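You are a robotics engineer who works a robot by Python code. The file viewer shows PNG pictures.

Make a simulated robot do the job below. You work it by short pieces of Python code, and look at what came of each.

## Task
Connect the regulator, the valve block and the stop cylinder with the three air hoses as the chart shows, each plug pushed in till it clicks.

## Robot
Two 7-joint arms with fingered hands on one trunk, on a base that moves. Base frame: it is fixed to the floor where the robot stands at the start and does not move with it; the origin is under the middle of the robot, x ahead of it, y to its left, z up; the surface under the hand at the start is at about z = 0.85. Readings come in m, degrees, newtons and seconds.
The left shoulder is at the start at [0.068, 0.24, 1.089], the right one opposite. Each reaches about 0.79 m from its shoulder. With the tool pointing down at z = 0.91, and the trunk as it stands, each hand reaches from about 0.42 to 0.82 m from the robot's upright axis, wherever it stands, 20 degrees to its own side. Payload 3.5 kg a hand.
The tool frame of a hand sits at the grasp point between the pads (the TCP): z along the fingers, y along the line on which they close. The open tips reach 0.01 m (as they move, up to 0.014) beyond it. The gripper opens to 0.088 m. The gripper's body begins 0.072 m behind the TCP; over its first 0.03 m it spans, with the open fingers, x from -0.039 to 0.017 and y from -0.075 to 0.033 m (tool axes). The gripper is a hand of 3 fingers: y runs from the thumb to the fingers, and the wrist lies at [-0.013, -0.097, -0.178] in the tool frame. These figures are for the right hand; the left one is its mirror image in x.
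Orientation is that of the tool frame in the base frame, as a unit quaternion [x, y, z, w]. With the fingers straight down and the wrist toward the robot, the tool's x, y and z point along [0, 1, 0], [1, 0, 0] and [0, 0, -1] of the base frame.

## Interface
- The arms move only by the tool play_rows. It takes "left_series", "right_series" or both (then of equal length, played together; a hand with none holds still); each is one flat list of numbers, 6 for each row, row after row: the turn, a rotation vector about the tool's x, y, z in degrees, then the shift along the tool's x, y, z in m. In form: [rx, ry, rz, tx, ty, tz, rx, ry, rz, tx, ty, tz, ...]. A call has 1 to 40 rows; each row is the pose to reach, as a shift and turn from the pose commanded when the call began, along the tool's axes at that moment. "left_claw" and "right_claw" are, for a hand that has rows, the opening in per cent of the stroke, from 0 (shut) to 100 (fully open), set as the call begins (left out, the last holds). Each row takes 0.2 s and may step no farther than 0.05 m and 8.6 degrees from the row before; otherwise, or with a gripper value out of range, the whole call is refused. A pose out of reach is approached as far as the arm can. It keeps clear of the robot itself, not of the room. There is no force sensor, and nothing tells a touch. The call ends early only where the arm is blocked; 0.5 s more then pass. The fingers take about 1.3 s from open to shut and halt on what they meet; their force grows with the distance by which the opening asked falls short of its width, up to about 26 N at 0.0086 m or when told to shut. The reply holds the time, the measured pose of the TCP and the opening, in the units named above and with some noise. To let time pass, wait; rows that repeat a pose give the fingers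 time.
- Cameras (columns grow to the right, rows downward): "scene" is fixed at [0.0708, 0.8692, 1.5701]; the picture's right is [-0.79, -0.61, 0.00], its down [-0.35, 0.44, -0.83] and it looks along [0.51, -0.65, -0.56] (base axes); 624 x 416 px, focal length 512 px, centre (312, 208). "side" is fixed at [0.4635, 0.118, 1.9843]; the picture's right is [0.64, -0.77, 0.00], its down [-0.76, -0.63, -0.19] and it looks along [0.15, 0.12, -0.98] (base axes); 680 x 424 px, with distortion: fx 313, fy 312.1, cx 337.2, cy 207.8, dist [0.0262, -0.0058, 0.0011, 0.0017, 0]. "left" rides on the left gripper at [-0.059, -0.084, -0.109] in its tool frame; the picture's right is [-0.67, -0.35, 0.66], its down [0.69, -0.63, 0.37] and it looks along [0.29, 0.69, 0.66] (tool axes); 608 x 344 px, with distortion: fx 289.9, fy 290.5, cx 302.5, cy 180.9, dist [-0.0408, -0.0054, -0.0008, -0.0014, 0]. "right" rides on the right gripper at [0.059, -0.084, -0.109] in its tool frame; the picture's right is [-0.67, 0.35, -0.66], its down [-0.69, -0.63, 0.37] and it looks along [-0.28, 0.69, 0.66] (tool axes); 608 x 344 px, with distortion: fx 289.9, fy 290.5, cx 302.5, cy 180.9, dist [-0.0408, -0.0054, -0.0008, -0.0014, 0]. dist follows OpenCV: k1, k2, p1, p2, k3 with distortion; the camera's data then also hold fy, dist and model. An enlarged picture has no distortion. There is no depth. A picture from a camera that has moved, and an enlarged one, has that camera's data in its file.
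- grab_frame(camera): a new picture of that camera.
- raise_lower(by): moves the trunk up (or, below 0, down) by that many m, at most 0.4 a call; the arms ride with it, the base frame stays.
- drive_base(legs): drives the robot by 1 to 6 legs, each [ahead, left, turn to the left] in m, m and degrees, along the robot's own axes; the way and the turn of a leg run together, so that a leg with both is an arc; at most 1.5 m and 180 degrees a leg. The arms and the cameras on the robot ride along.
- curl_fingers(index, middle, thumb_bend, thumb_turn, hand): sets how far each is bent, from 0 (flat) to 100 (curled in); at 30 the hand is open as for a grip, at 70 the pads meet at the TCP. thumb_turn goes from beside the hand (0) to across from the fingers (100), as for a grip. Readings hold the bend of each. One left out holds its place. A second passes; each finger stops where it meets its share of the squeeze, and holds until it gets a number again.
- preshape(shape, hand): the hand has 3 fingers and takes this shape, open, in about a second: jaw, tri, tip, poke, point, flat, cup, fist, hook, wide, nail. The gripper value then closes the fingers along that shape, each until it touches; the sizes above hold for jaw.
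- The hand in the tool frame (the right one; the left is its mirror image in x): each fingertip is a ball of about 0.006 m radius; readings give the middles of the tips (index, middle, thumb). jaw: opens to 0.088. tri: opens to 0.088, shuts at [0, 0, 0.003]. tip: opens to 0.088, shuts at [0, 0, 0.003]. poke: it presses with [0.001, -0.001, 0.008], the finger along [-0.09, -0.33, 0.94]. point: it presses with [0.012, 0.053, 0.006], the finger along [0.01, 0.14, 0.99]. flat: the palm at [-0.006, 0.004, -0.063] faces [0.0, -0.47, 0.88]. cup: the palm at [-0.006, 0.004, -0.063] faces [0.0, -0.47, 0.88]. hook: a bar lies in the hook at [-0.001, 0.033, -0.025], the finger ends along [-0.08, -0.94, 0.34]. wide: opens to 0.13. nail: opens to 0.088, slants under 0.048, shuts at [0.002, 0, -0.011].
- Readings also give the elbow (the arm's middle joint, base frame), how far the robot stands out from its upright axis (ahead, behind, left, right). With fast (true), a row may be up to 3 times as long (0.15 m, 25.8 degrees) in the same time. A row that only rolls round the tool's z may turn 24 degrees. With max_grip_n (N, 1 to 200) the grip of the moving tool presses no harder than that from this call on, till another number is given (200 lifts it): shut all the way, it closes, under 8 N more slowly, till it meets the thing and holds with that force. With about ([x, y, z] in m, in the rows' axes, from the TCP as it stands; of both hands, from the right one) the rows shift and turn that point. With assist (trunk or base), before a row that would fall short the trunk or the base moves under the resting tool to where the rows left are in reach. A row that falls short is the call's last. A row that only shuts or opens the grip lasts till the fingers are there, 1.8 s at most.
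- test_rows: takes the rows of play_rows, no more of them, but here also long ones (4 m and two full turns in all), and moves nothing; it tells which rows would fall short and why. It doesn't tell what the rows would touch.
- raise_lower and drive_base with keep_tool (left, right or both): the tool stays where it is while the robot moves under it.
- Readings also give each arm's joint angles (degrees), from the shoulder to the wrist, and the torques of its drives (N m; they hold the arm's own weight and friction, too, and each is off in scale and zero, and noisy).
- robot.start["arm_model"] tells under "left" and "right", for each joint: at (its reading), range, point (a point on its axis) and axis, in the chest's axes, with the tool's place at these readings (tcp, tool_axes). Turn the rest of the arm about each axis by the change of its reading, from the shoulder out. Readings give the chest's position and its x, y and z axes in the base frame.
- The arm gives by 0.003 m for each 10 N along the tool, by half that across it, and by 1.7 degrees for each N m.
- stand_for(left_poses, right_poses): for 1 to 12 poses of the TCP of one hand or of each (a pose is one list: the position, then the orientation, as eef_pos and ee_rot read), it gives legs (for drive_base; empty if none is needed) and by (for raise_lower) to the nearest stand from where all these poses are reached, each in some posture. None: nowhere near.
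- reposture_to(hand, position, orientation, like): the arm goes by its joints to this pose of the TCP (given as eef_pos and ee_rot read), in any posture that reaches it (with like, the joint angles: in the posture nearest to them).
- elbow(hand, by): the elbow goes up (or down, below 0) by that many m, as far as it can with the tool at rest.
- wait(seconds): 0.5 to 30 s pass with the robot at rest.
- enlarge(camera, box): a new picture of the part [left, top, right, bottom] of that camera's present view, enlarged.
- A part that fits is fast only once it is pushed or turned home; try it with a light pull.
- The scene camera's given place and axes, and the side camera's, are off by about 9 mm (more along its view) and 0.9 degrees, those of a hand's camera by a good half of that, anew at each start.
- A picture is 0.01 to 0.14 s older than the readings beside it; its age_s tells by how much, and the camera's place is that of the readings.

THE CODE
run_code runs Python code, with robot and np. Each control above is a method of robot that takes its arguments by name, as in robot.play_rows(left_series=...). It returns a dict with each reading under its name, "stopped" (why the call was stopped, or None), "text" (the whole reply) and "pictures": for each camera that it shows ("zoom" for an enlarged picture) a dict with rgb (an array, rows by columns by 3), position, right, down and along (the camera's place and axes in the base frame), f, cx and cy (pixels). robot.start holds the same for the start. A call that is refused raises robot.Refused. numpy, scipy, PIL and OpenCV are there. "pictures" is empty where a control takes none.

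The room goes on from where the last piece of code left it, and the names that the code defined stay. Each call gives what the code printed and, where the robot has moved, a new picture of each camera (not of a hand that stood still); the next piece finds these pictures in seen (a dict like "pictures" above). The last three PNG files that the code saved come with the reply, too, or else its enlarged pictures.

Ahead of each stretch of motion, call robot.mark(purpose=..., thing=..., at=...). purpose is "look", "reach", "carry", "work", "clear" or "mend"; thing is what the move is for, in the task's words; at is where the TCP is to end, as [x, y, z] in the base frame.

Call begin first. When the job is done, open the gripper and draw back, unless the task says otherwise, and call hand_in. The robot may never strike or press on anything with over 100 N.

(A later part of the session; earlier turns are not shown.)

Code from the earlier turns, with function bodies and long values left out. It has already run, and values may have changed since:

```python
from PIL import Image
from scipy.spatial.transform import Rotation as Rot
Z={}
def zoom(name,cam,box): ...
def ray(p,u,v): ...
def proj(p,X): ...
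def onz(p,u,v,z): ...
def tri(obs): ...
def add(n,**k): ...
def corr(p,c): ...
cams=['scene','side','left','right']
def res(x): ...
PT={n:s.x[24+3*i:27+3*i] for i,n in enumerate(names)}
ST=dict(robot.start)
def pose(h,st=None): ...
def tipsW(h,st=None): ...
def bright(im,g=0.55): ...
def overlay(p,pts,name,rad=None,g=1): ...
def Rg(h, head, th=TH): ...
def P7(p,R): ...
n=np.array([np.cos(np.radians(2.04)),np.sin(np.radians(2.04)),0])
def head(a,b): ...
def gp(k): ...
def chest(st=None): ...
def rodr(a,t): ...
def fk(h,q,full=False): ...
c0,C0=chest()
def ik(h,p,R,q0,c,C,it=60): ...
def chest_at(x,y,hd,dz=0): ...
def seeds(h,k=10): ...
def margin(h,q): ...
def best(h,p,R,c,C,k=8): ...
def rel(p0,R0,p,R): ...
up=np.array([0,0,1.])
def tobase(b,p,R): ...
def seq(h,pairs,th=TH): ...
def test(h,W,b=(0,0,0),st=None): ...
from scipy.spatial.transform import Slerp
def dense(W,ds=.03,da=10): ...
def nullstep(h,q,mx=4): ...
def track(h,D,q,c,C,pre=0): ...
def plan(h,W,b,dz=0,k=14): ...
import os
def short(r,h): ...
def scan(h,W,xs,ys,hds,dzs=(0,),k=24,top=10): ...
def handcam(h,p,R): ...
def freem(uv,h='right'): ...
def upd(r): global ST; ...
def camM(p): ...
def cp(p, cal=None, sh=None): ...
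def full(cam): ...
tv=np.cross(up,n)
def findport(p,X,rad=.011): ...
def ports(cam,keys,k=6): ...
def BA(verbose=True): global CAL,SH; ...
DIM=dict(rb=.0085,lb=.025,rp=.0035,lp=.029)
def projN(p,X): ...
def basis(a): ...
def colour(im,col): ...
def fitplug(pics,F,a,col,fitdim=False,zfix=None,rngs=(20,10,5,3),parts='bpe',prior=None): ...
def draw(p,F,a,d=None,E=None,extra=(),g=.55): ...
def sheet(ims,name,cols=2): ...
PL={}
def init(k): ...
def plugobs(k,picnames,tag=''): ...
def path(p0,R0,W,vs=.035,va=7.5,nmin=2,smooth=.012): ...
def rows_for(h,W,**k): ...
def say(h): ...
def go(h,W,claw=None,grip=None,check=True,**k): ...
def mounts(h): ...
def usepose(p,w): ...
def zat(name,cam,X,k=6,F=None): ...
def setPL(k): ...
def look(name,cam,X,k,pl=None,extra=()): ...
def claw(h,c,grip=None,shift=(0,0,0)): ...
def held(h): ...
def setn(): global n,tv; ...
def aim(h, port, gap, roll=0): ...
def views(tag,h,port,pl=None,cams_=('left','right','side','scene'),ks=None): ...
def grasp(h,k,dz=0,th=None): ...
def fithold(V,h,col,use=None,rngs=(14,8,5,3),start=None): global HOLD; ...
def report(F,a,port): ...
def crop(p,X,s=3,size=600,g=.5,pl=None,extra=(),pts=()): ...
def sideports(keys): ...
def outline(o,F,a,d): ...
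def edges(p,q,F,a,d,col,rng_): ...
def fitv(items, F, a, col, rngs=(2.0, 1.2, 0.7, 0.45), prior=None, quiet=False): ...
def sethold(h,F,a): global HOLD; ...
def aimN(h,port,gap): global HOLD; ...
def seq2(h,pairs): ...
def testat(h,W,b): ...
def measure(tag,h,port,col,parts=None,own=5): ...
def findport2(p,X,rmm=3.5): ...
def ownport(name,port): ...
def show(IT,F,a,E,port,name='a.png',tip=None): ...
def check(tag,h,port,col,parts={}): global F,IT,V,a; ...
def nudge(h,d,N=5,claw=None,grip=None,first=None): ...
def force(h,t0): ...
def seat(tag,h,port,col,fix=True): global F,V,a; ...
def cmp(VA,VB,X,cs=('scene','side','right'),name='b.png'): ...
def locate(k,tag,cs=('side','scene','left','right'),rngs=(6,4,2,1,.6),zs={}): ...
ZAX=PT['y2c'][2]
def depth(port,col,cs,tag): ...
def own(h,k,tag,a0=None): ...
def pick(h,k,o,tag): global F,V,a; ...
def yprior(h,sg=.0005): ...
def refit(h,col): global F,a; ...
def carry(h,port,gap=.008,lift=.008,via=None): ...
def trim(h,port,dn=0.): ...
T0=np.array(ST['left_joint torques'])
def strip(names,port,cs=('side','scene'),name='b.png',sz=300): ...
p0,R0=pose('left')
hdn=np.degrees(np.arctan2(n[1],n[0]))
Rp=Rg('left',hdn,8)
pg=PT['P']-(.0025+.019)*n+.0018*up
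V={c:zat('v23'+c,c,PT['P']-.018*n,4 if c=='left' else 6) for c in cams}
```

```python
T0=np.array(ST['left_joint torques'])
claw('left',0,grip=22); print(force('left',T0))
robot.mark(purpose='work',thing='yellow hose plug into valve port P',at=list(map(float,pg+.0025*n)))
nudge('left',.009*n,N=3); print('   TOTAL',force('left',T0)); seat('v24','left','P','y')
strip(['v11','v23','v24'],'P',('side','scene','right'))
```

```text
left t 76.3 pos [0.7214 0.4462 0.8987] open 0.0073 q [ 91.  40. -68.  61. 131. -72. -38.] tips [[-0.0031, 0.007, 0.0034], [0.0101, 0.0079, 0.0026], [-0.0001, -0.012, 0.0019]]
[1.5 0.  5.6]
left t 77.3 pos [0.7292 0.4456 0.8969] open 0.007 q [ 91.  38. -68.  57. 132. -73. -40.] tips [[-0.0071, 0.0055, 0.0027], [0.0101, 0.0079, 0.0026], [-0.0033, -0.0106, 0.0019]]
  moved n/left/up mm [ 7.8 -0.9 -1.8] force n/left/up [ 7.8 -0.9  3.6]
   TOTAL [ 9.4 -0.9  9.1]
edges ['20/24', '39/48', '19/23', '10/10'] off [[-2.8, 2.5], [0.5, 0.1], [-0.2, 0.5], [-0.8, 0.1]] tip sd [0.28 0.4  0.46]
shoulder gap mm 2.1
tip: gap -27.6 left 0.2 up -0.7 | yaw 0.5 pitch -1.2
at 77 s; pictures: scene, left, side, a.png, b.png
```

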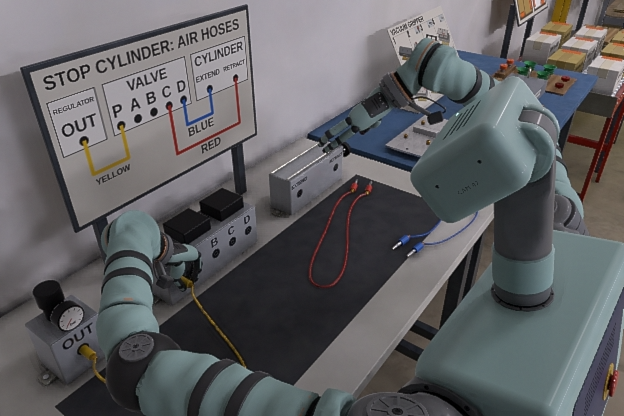

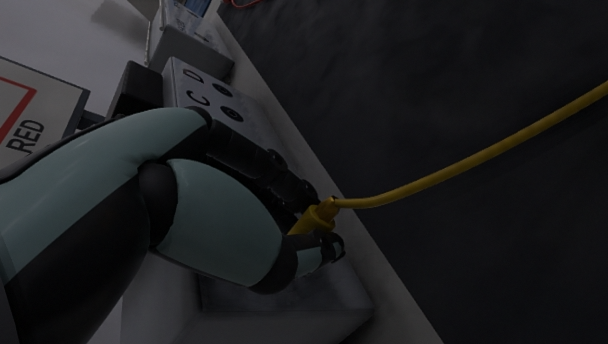

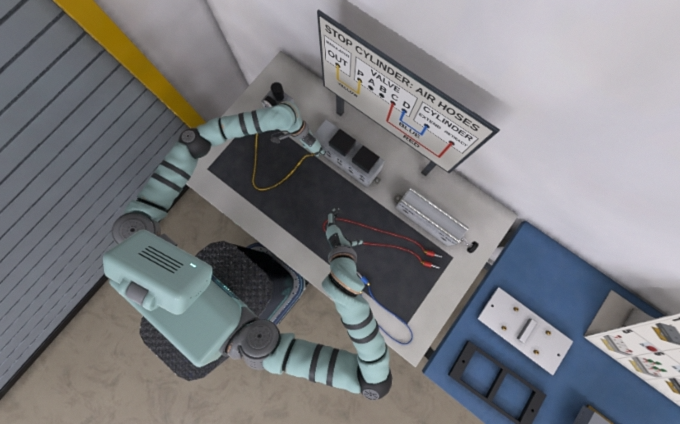

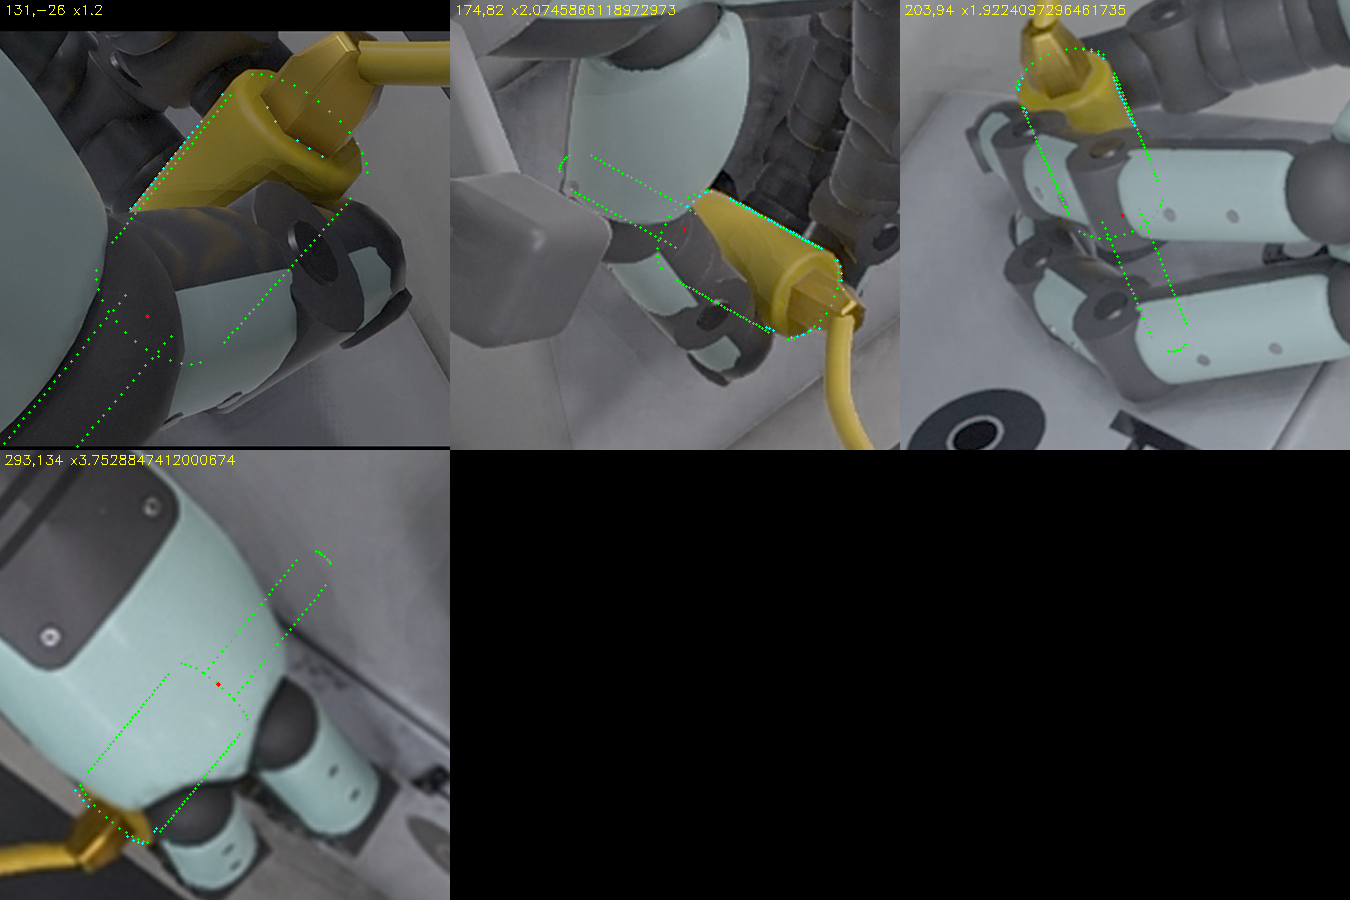

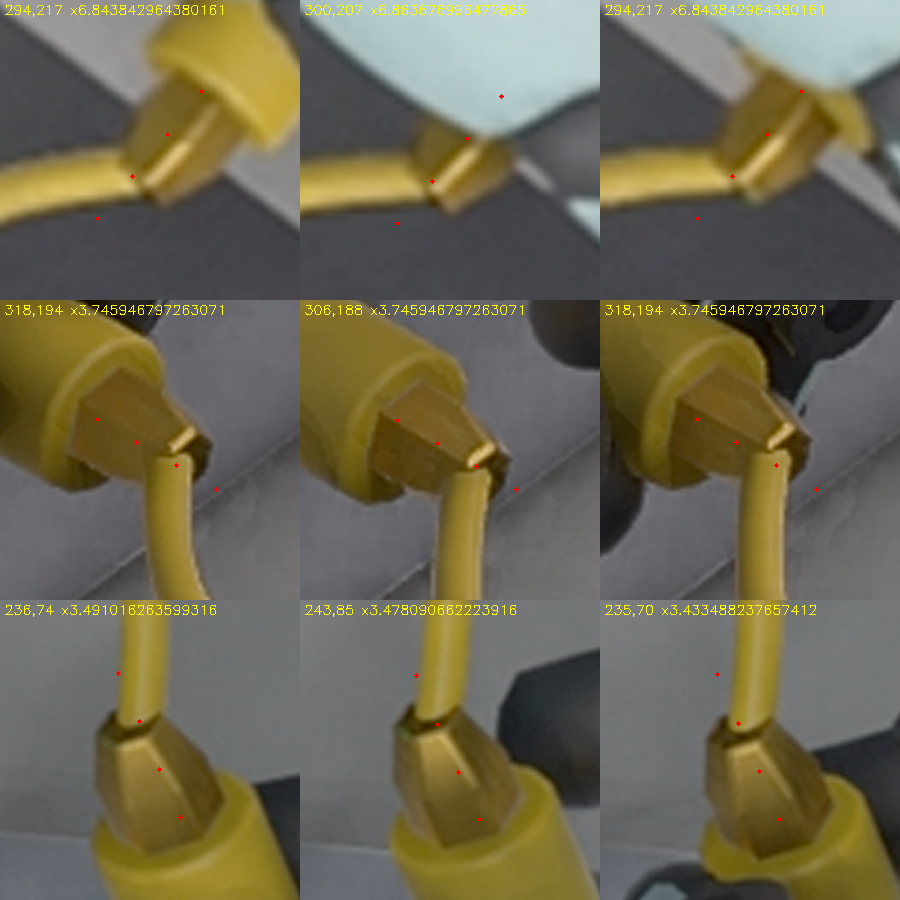

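```python
robot.mark(purpose='mend',thing='yellow hose plug in port P, not fully home',at=list(map(float,PT['P']-.0255*n+.003*up)))
p,R=pose('left'); rows=[]
for d in([-.005,0,0],[-.006,0,0],[-.007,0,.0005],[-.009,0,.001],[-.012,.0005,.002],[-.0145,.0005,.0025],[-.015,.0005,.0025]):
    rows+=[0,0,0]+list(map(float,R.inv().apply(d[0]*n+d[1]*tv+d[2]*up)))
upd(robot.play_rows(left_series=rows,left_claw=28)); say('left')
V={c:zat('v25'+c,c,PT['P']-.022*n,4 if c=='left' else 6) for c in cams}
for t in tipsW('left'): print(np.round([(t-PT['P'])@n*1e3,(t-PT['P'])@tv*1e3,(t-PT['P'])[2]*1e3],1))
sheet([draw(q,PT['P']-.002*n,n,extra=tipsW('left')) for q in V.values() if q is not None],'a.png')
```

```text
left t 78.8 pos [0.7173 0.4475 0.9047] open 0.0267 q [ 91.  42. -70.  64. 132. -70. -38.] tips [[-0.0056, 0.0185, 0.0034], [0.0107, 0.0182, 0.0035], [0.0002, -0.0193, 0.0024]]
[-32.  -19.1   0.5]
[-15.8 -18.8   2.6]
[-26.3  18.7   2.4]
at 79 s; pictures: scene, left, side, a.png
```

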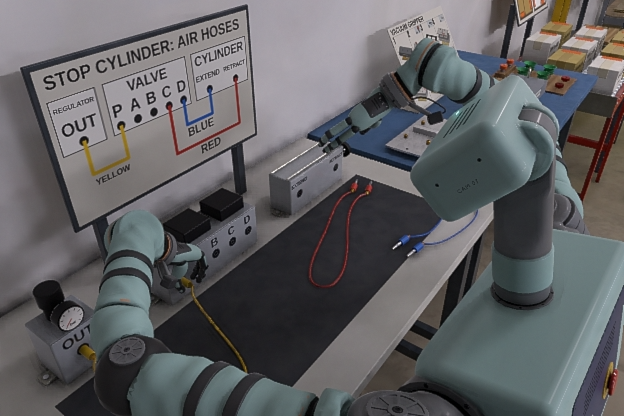

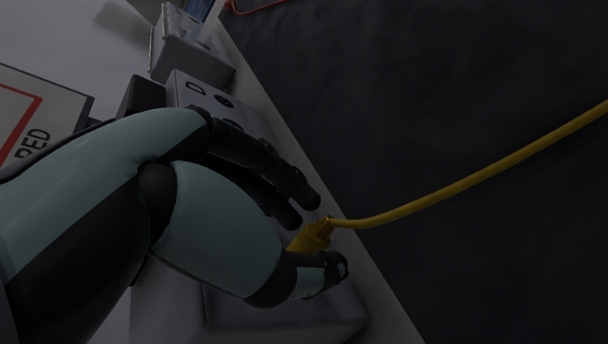

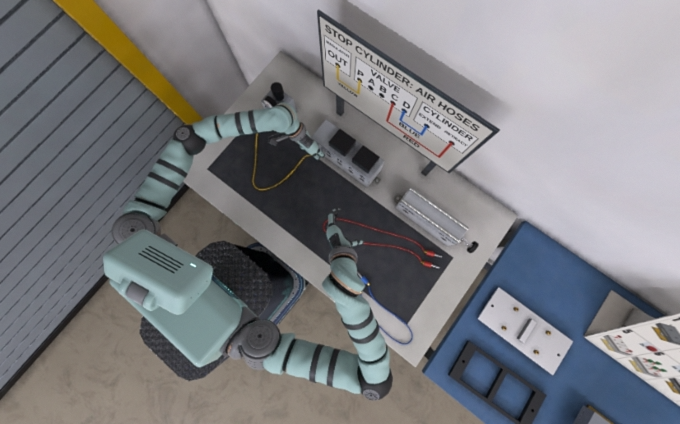

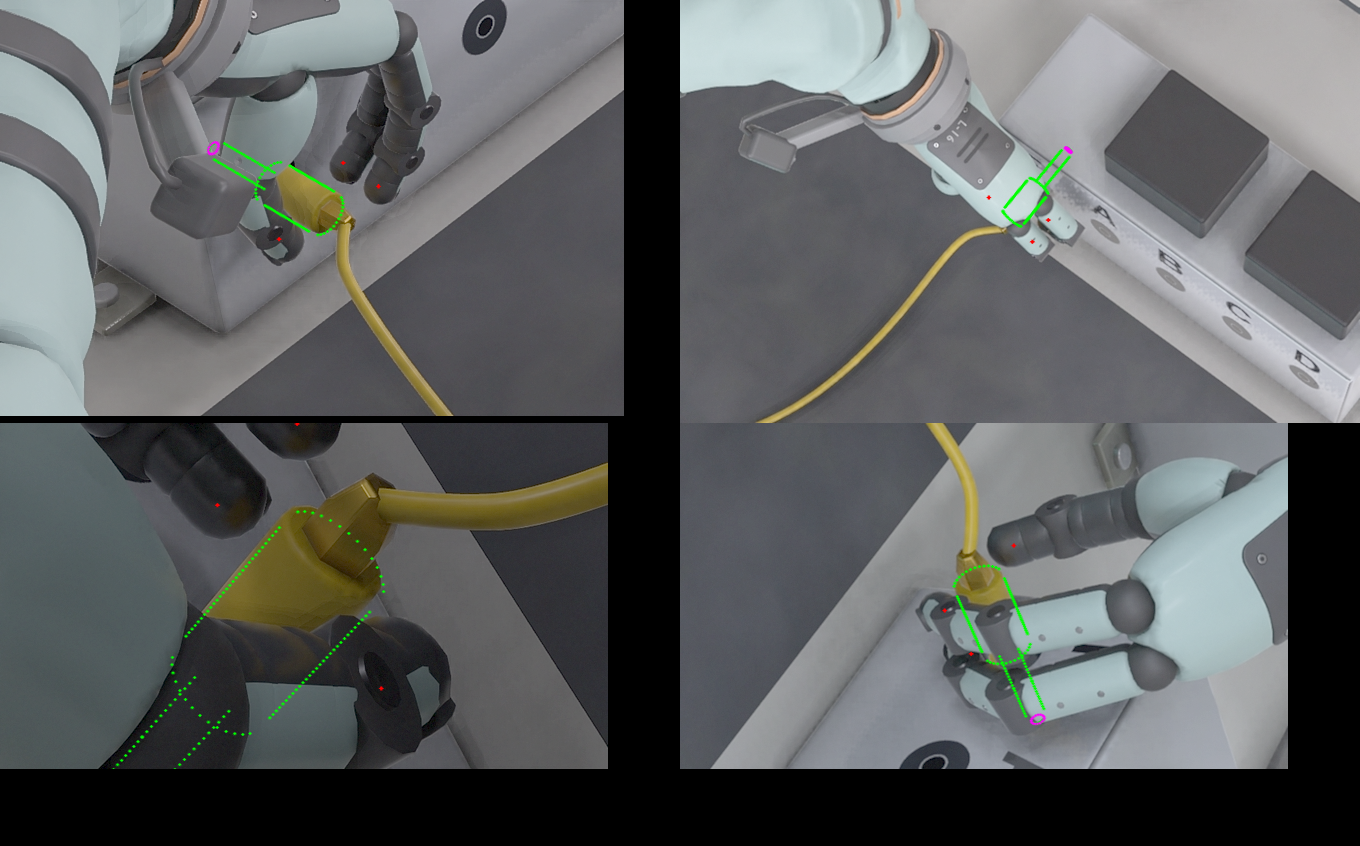

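```python
T0=np.array(ST['left_joint torques'])
claw('left',0,grip=14); print(force('left',T0))
robot.mark(purpose='work',thing='yellow hose plug into valve port P',at=list(map(float,pose('left')[0]+.004*n)))
nudge('left',.011*n,N=3); print('   TOTAL',force('left',T0)); seat('v26','left','P','y')
strip(['v11','v25','v26'],'P',('side','scene','right'))
```

```text
left t 80.9 pos [0.7145 0.4483 0.9041] open 0.0096 q [ 91.  42. -70.  64. 132. -70. -37.] tips [[-0.0047, 0.0076, 0.0033], [0.0093, 0.0101, 0.003], [0.0002, -0.0122, 0.0023]]
[-0.6  0.9  0.4]
left t 81.8 pos [0.721  0.4464 0.9056] open 0.01 q [ 92.  40. -69.  60. 133. -72. -39.] tips [[-0.0047, 0.0076, 0.0033], [0.0093, 0.0101, 0.003], [-0.0015, -0.012, 0.0019]]
  moved n/left/up mm [ 6.4 -2.1  1.5] force n/left/up [17.3 -0.4  1.2]
   TOTAL [16.6  0.5  1.6]
edges ['16/17', '27/32', '12/17', '6/13'] off [[-0.3, -0.4], [-0.5, 0.3], [0.5, -1.1], [1.8, 0.8]] tip sd [0.3  0.44 0.52]
shoulder gap mm 3.0
tip: gap -26.7 left 0.6 up 0.8 | yaw 2.7 pitch 2.1
at 82 s; pictures: scene, left, side, a.png, b.png
```

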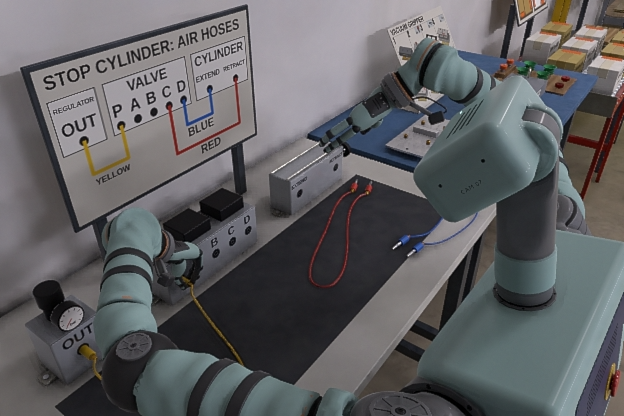

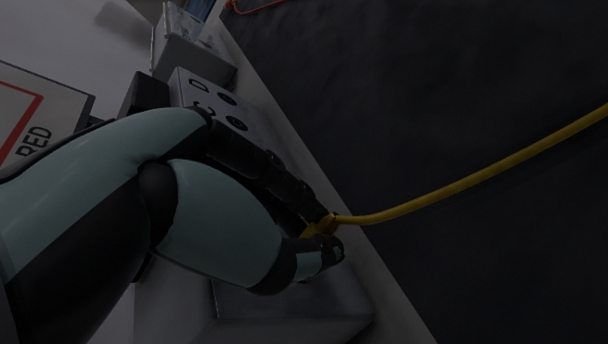

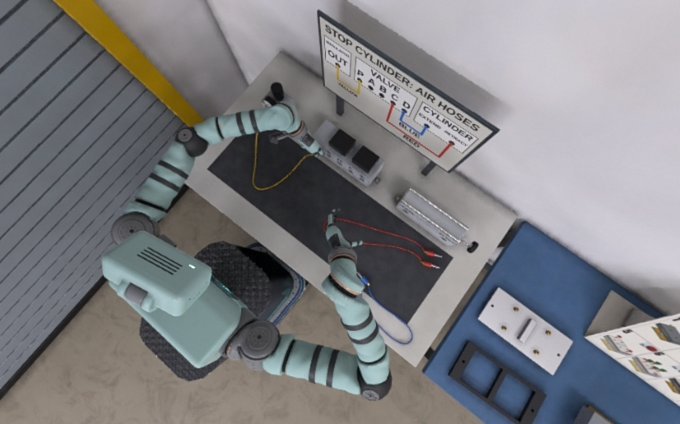

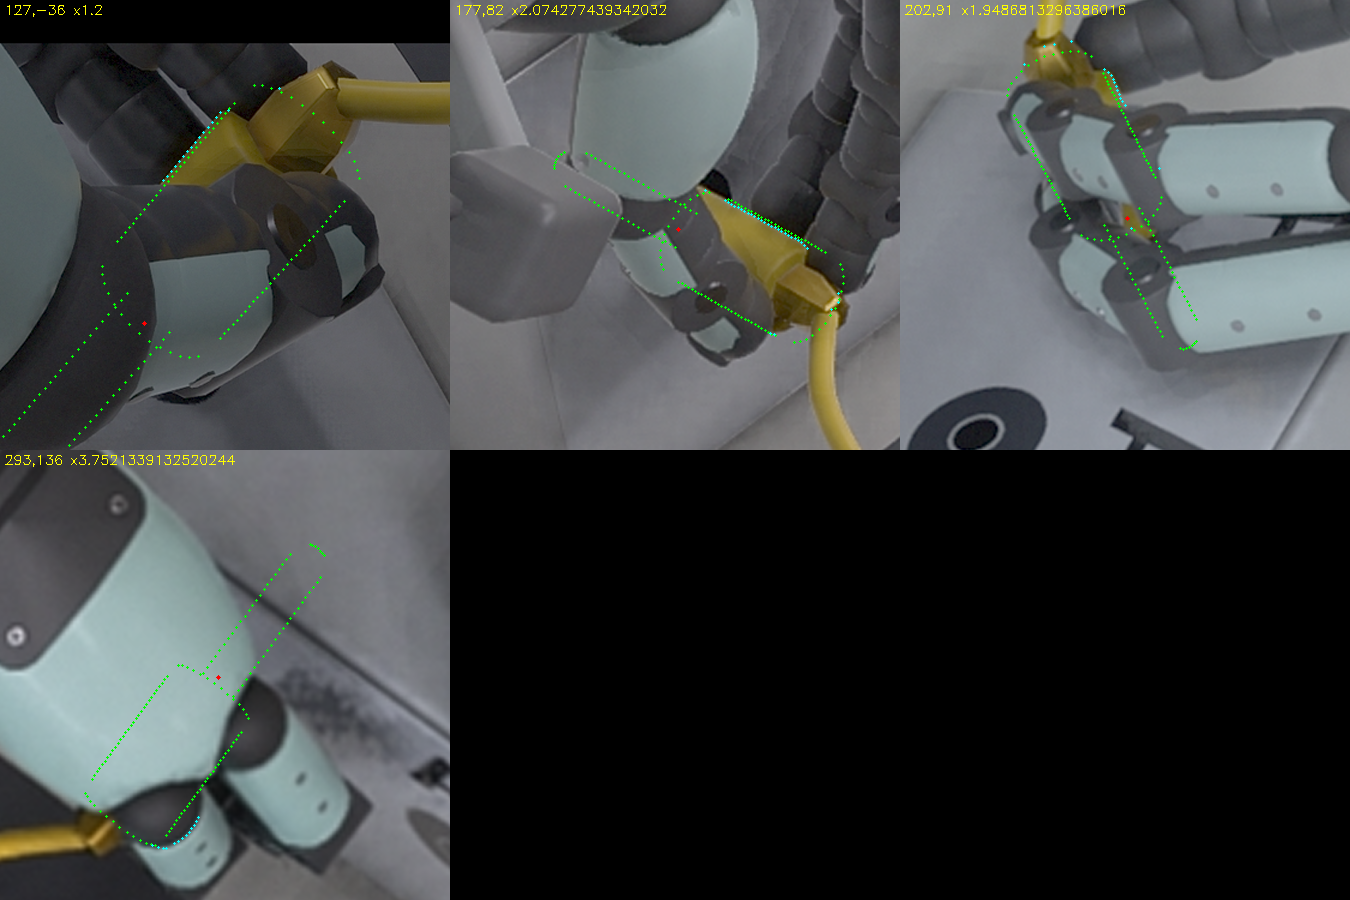

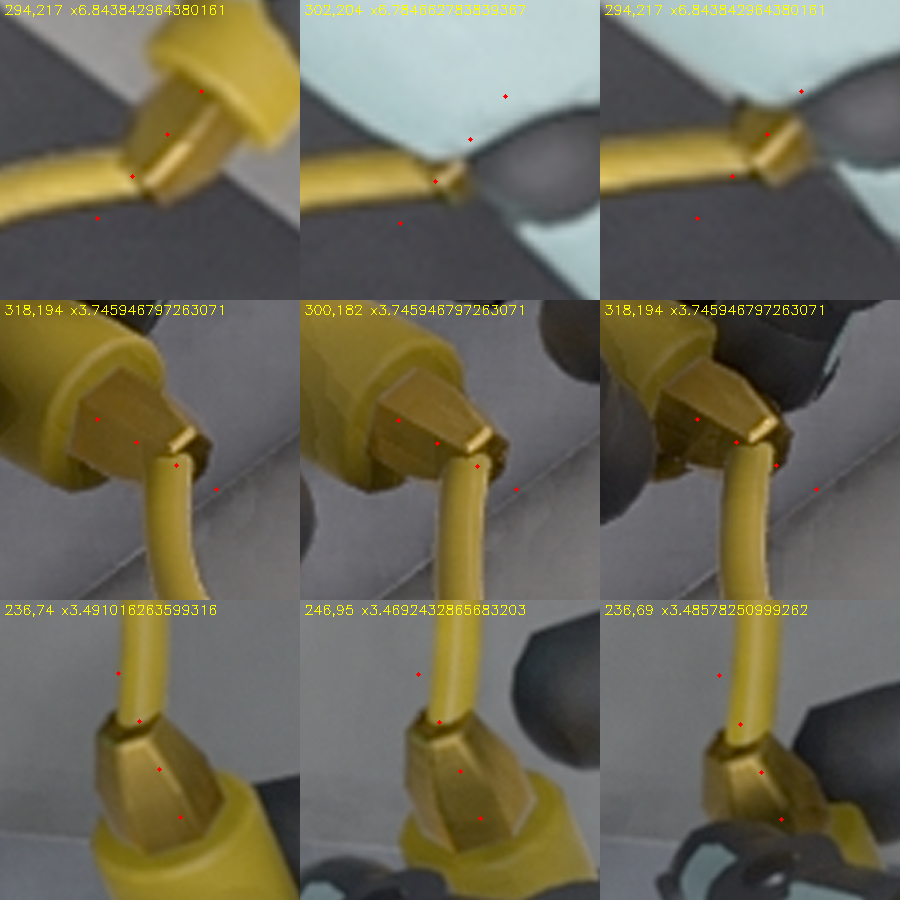

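```python
nudge('left',.003*n,N=1); print('   TOTAL',force('left',T0))
def snaps(tag,port):
    for c in('side','scene','right','left'): zat(tag+c,c,PT[port]-.02*n,6)
snaps('v27','P')
strip(['v25','v26','v27'],'P',('side','scene','right'))
```

```text
left t 82.4 pos [0.7227 0.4468 0.9065] open 0.0094 q [ 92.  39. -69.  58. 134. -73. -40.] tips [[-0.0052, 0.0077, 0.0032], [0.0093, 0.0101, 0.003], [-0.0032, -0.0112, 0.0022]]
  moved n/left/up mm [1.7 0.3 0.9] force n/left/up [ 5.9  0.1 -0.7]
   TOTAL [22.5  0.7  0.9]
at 82 s; pictures: scene, side, b.png
```

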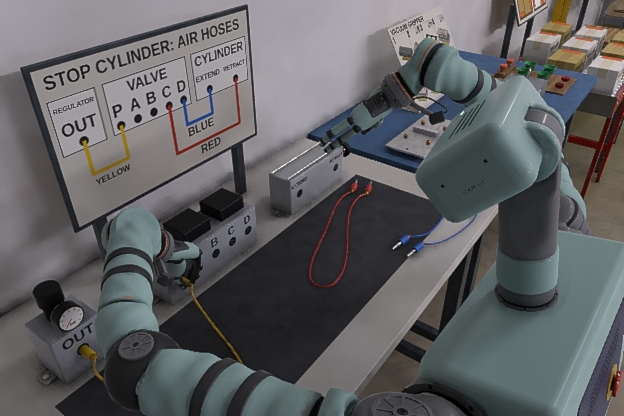

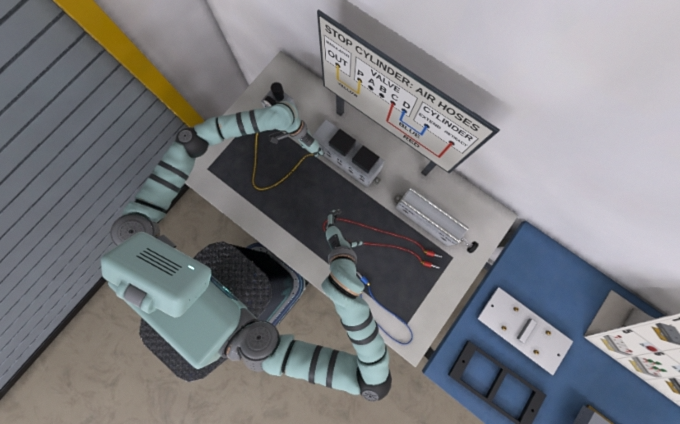

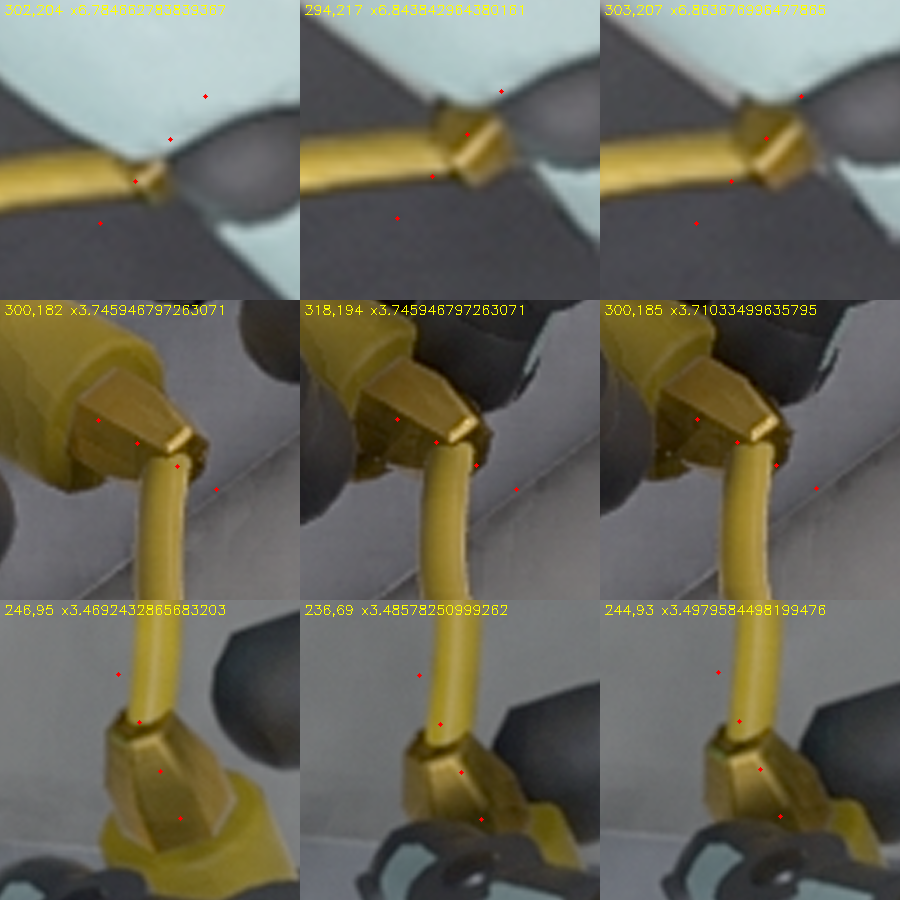

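```python
for k in('r1','r2','b1','b2'):
    if k[0]=='r':
        q=cp(Z['si_cyl']); t=onz(q,*dict(r1=(349,340),r2=(338,388))[k],ZAX); b=onz(q,*dict(r1=(270,319),r2=(259,366))[k],ZAX)
    else: t,b=PT[k+'t'].copy(),PT[k+'b'].copy()
    a_=t-b; a_[2]=0; a_/=np.linalg.norm(a_); F_=t-DIM['lp']*a_; F_[2]=ZAX; PL[k]=(F_,a_)
    locate(k,'w3'+k,('side','scene'),rngs=(3,2,1,.6)); os.replace('a.png',k+'.png')
sheet([np.array(Image.open(k+'.png'))[:,:900] for k in('r1','r2','b1','b2')],'a.png',2)
for k in('r1','r2','b1','b2'): os.remove(k+'.png')
TH=5; BACK=.019
WR=seq2('right',[('r1','C'),('r2','R')]); WB=seq2('left',[('b1','E'),('b2','D')])
for b in[(.11,.17,0),(.11,.22,0),(.13,.17,0),(.13,.22,0),(.13,.12,0),(.15,.17,0)]:
    Q,bad=track('right',dense([pose('right')]+WR)[8:],np.array(ST['right_joint angles']),*chest_at(*b),pre=5)
    print('R',b,round(bad,4),Q.min(0).round(),Q.max(0).round(),testat('right',WR,b))
```

```text
edges ['126/139', '116/120'] off [[-0.0, 0.3], [-0.0, 0.0]] tip sd [0.49 0.54 0.56]
r1 [ 0.712  -0.1147  0.8574] [ 0.8056 -0.6991 -0.5117] head -66.91171638994437
edges ['133/139', '117/121'] off [[-0.0, 0.3], [-0.1, -0.0]] tip sd [0.48 0.54 0.56]
r2 [ 0.6754 -0.1299  0.8575] [-0.0814 -0.3983 -0.4439] head -67.07070912552064
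edges ['138/142', '131/132'] off [[-0.1, 0.4], [-0.4, 0.1]] tip sd [0.44 0.52 0.56]
b1 [0.4864 0.0292 0.8575] [-0.008  -0.5624 -0.4159] head 84.19279226462766
edges ['10/12', '129/133'] off [[0.6, 1.2], [-1.3, 1.8]] tip sd [0.47 0.53 0.58]
b2 [0.4488 0.0278 0.8558] [ 1.4467 -5.8126 -2.069 ] head 84.49789880170032
R (0.11, 0.17, 0) 0.0139 [ 57.   1. -51.  19.  80. -87. -42.] [100.  69. -39. 120. 115. -73.  43.] row 5 (row 5: the arm is stretched; short by 0.022 m and 0.0 degrees; another posture of the arm reaches the last pose; with assis
R (0.11, 0.22, 0) 0.0002 [  46.    8.  -48.   24.   84. -129.  -57.] [ 95.  80. -23. 119. 141. -65.  34.] row 11 (row 11: the arm is stretched; short by 0.006 m and 0.0 degrees; another posture of the arm reaches the last pose; with ass
R (0.13, 0.17, 0) 0.0001 [  54.    3.  -54.   25.   78. -116.  -46.] [ 98.  82. -31. 124. 141. -64.  47.] ok
R (0.13, 0.22, 0) 0.0002 [  44.   14.  -49.   43.   84. -125.  -49.] [ 90.  84. -25. 124. 143. -62.  36.] ok
R (0.13, 0.12, 0) 0.0208 [ 60.  -9. -54.   4.  76. -93. -48.] [106.  66. -44. 123. 117. -76.  55.] row 5, 6 (row 5: the arm would meet the other arm; short by 0.039 m and 0.0 degrees; another posture of the arm reaches the last p
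R (0.15, 0.17, 0) 0.0002 [  52.    8.  -55.   42.   77. -111.  -44.] [ 94.  85. -33. 129. 142. -61.  50.] ok
at 82 s; pictures: scene, side, a.png
```

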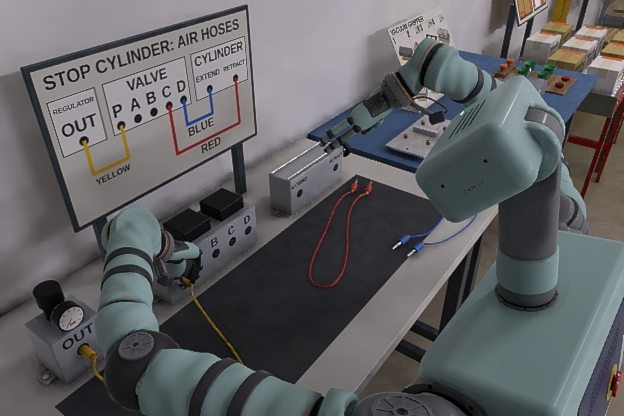

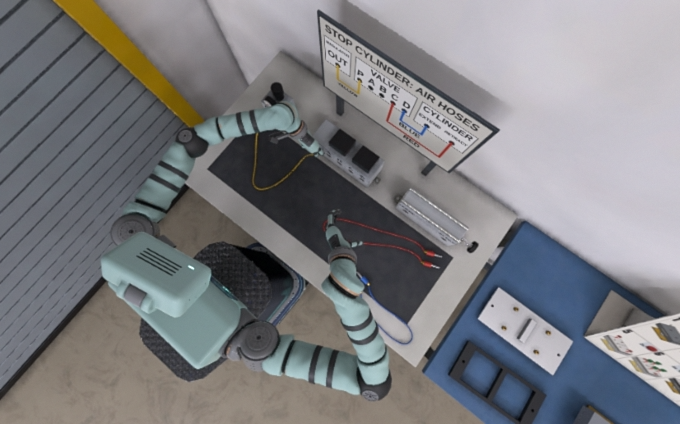

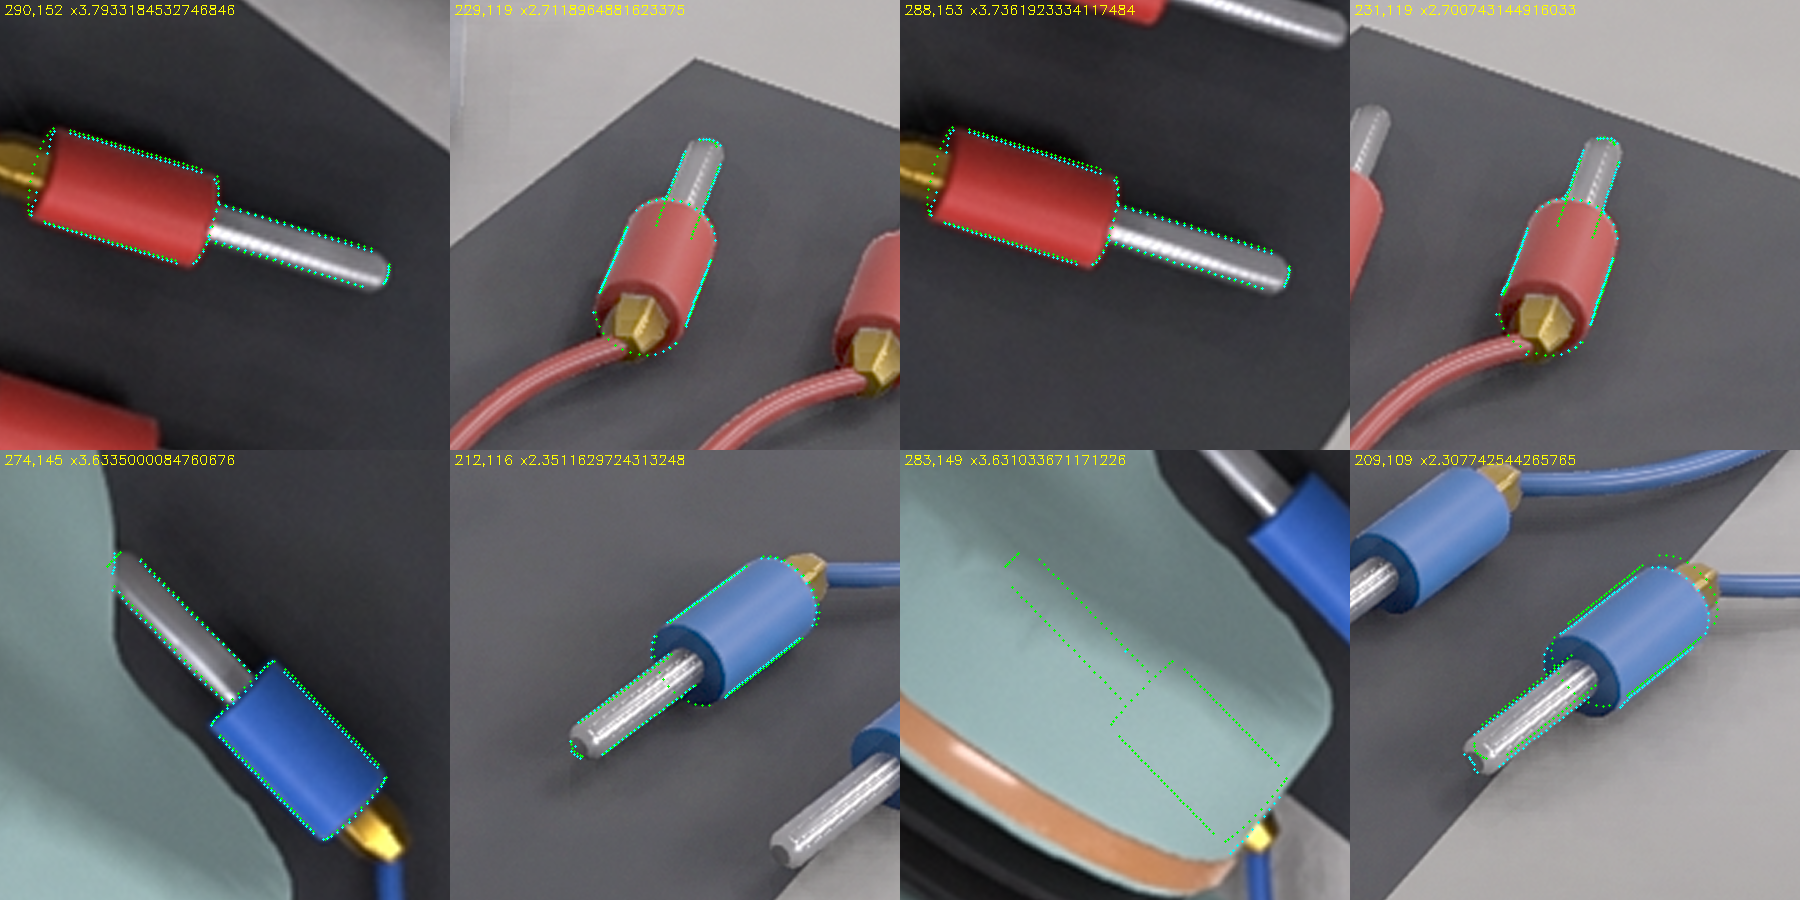

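```python
PL['b2']=(np.array([.4474,.0336,.8575]),PL['b1'][1])
bB=(.135,.205,0); out=[]
for x in(.5,.55):
 for y in(.3,.38):
  for z in(1.06,1.12):
   for hd in(-10,5,20,35):
    for th in(20,35,50):
        p=np.array([x+bB[0],y+bB[1],z]); R=Rg('left',hd,th); c=handcam('left',p,R)
        m=min(freem(proj(c,PT[k]-n*d),'left') for k in 'CDR' for d in(0,.05))
        if m>8:
            qq,e=ik('left',np.array([x,y,z]),R,ST['left_joint angles'],c0,C0); d=PT['C']-c['position']
            if e<1e-3: out.append((round(m),x,y,z,hd,th,round(margin('left',qq)),round(d[0]/-d[1],2),qq.round()))
out.sort(key=lambda a:-min(a[0],20)-min(a[6],25)+30*max(a[7],.5))
for o in out[:8]: print(o)
p=zoom('si_base2','side',[130,215,330,390]); Image.fromarray(bright(p['rgb'],.6)).save('b.png')
```

```text
(40, 0.55, 0.3, 1.06, -10, 50, 13, np.float64(0.55), array([ 64.,  98., -42., 105., 151., -52., -91.]))
(37, 0.55, 0.3, 1.12, -10, 50, 11, np.float64(0.55), array([ 74.,  98., -43., 101., 153., -61., -82.]))
(26, 0.55, 0.3, 1.12, -10, 35, 8, np.float64(0.52), array([ 87.,  90., -50.,  90., 156., -83., -63.]))
(18, 0.55, 0.3, 1.12, 5, 20, 11, np.float64(0.58), array([ 97.,  86., -59.,  86., 153., -90., -38.]))
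(15, 0.55, 0.3, 1.06, -10, 35, 12, np.float64(0.52), array([ 77.,  91., -49.,  95., 152., -73., -71.]))
(11, 0.5, 0.3, 1.06, 5, 35, 24, np.float64(0.83), array([ 79., 106., -55., 116., 140., -54., -57.]))
(14, 0.5, 0.3, 1.12, 5, 35, 19, np.float64(0.83), array([ 89., 104., -54., 110., 145., -66., -49.]))
(38, 0.55, 0.38, 1.06, -10, 50, 2, np.float64(0.43), array([ 45.,  98., -23.,  92., 162., -66., -99.]))
at 82 s; pictures: b.png
```

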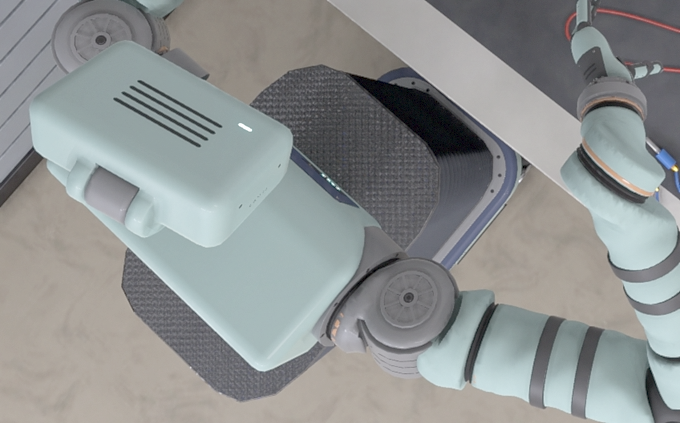

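```python
qa=cp(Z['si_base']); qb=dict(cp(p)); qb['position']=qb['position']-np.array([.084,.3766,0]); print(tri([(qa,295,186),(qb,322,66)]))
x,y,hd=ST['robot x, y, heading']; Rk=Rg('left',0,32); rel_=np.array([.545,.3,1.11]); pk=rel_+[x,y,0]
c=handcam('left',rel_+[bB[0],bB[1],0],Rk); print({k:(proj(c,PT[k]).round(),round(freem(proj(c,PT[k]),'left'))) for k in 'CDER'})
robot.mark(purpose='clear',thing='yellow hose plug in port P',at=list(map(float,pk)))
def release(h,back=.008,c=33):
    p,R=pose(h); rows=[]
    for d in(.8,1,1,1): rows+=[0,0,0]+list(map(float,R.inv().apply(-back*d*n)))
    upd(robot.play_rows(**{h+'_series':rows,h+'_claw':c})); say(h)
release('left')
p0,R0=pose('left'); mid=Slerp([0,1],Rot.concatenate([R0,Rk]))
r=go('left',[(p0-.008*n+.025*up,R0),(p0-.05*n+.09*up+.02*tv,mid(.25)),(pk,Rk)],vs=.035)
depth('P','y',('right','side','scene'),'dP2'); depth('O','y',('right','side','scene'),'dO2')
```

```text
(array([0.1815, 0.1199, 0.8362]), [0.0048, 0.0048])
{'C': (array([376., 140.]), 61), 'D': (array([359., 124.]), 47), 'E': (array([313.,  82.]), 50), 'R': (array([288.,  59.]), 44)}
left t 83.7 pos [0.7207 0.4491 0.9047] open 0.0295 q [ 91.  41. -69.  62. 132. -72. -38.] tips [[-0.0047, 0.0207, 0.0026], [0.0094, 0.0199, 0.0035], [-0.0005, -0.0209, 0.0022]]
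left t 87.2 pos [0.6311 0.6761 1.1078] open 0.0305 q [ 88.  91. -53.  96. 147. -76. -52.] tips [[-0.0047, 0.0207, 0.0026], [0.0094, 0.0199, 0.0035], [0.0007, -0.0209, 0.0015]]
  err mm [ 2.4 -1.4 -2.2] deg [-0.3144  0.062  -0.5672] 12 rows
O none; A 2.9 0.0109; B 3.2 0.0108; C 3.2 0.0109; D 3.6 0.0109; 
edges ['77/81', '82/86', '82/83'] off [[0.2, -0.4], [0.2, 0.0], [0.3, 0.0]] tip sd [0.22 0.24 0.31]
P shoulder gap mm -0.0 yaw -0.0 pitch 0.3
P none; 
edges ['76/81', '80/86', '82/82'] off [[0.2, -0.3], [0.1, 0.0], [0.1, 0.0]] tip sd [0.2  0.22 0.31]
O shoulder gap mm 0.7 yaw 0.1 pitch 0.4
at 87 s; pictures: scene, left, side, d_P.png, d_O.png
```

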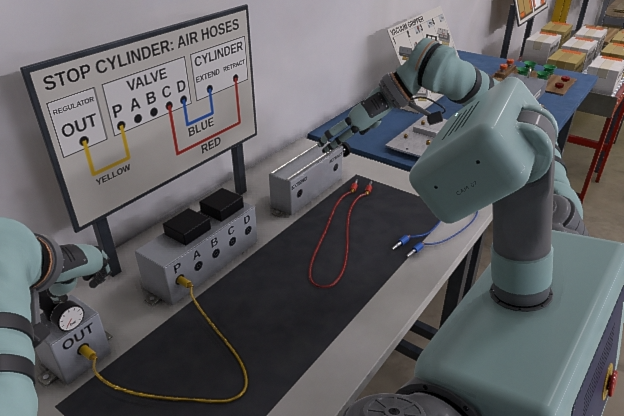

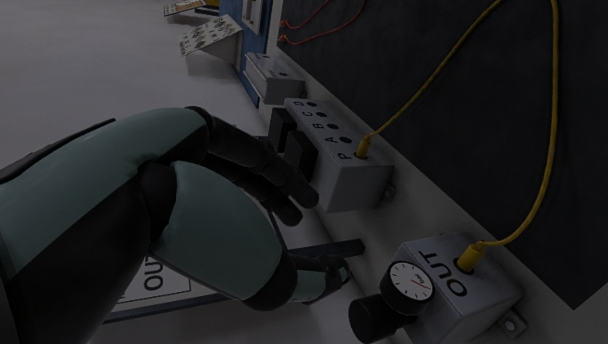

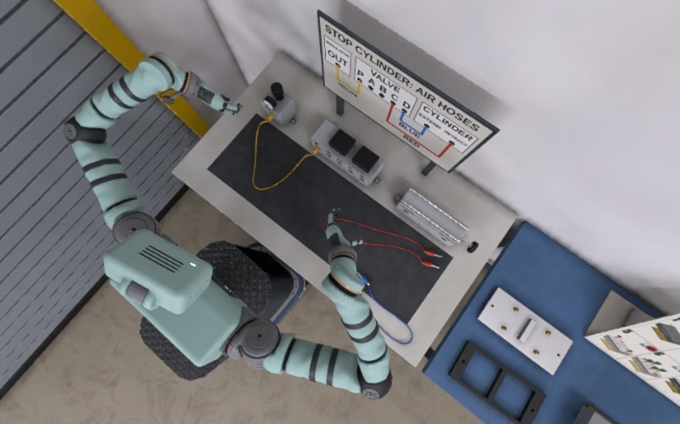

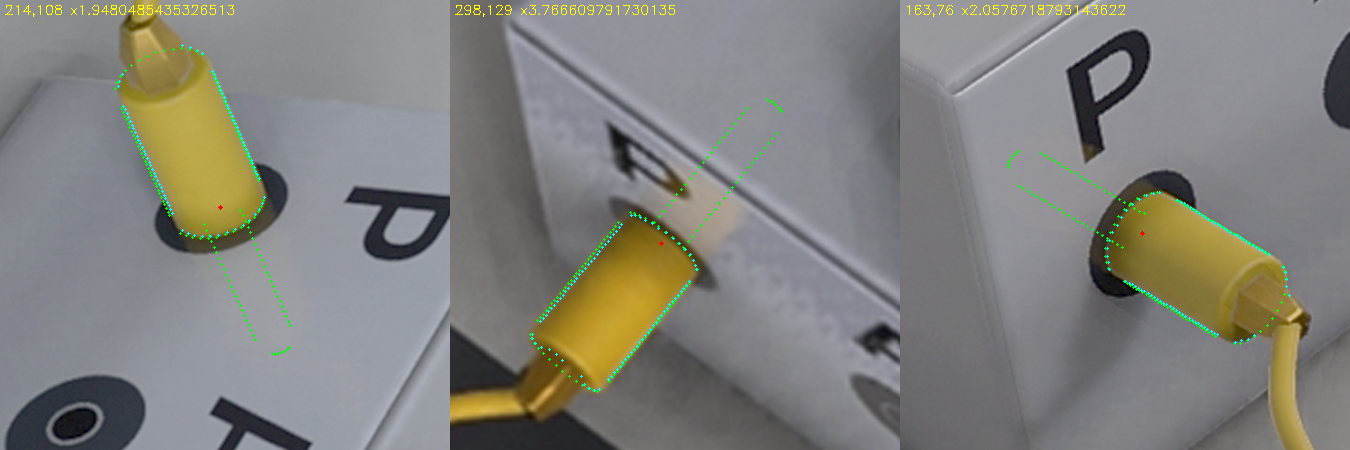

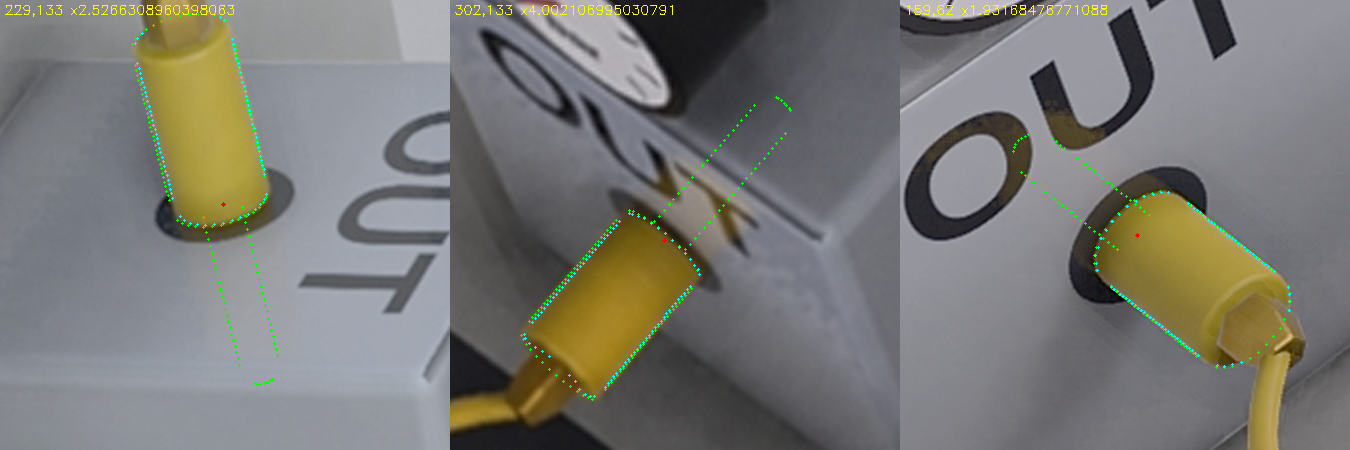

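```python
pg,Rgp=grasp('right','r1')
robot.mark(purpose='reach',thing='red hose plug',at=list(map(float,pg)))
x,y,hd=ST['robot x, y, heading']
r=upd(robot.drive_base(legs=[[bB[0]-x,bB[1]-y,0]])); print(ST['robot x, y, heading'])
ports('right','ABCDER'); ports('left','ABCDER'); BA(1); setn()
print(short(test('right',seq2('right',[('r1','C'),('r2','R')])),'right'))
```

```text
[0.1331, 0.2064, -0.1]
A 2.3 0.0108; B 2.2 0.0108; C 2.4 0.0109; D 2.0 0.0108; E 4.0 0.0109; R 6.6 0.011; 
A 5.7 0.0109; B 5.7 0.0108; C 5.1 0.0108; D 5.2 0.0108; E 4.4 0.0108; R 4.6 0.0109; 
scene [-5.9136  8.6263 11.1208] [ 0.0834 -0.3334  0.5937] sd [1.922  1.328  2.1409]
side [-2.651  -1.2136  0.5133] [-0.0555  0.3709  0.1432] sd [4.7872 3.5909 2.2567]
left [-2.1     2.581   8.5961] [0.0705 0.1136 0.0346] sd [0.9617 0.633  0.8382]
right [0.9031 4.5107 1.7575] [0.6261 0.5464 0.0312] sd [1.4836 1.1501 0.9826]
O [0.7356 0.6639 0.8998] sd [0.6688 0.6294 1.1777]
P [0.7441 0.449  0.8999] sd [0.4849 0.5186 1.1533]
C [0.7501 0.2991 0.8999] sd [0.4559 0.5233 1.147 ]
D [0.7521 0.2491 0.8999] sd [0.4801 0.5414 1.1472]
E [0.7596 0.0592 0.8999] sd [0.6405 0.6546 1.1537]
R [ 0.766  -0.1007  0.8999] sd [0.8436 0.7791 1.169 ]
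rms 0.23455954310323152 []
n 2.279194760345999 face offsets [-0. -0.  0. -0.  0.  0. -0.  0.]
ok
at 89 s; pictures: scene, right, left, side, 716_zoom.png, 717_zoom.png, 718_zoom.png
```

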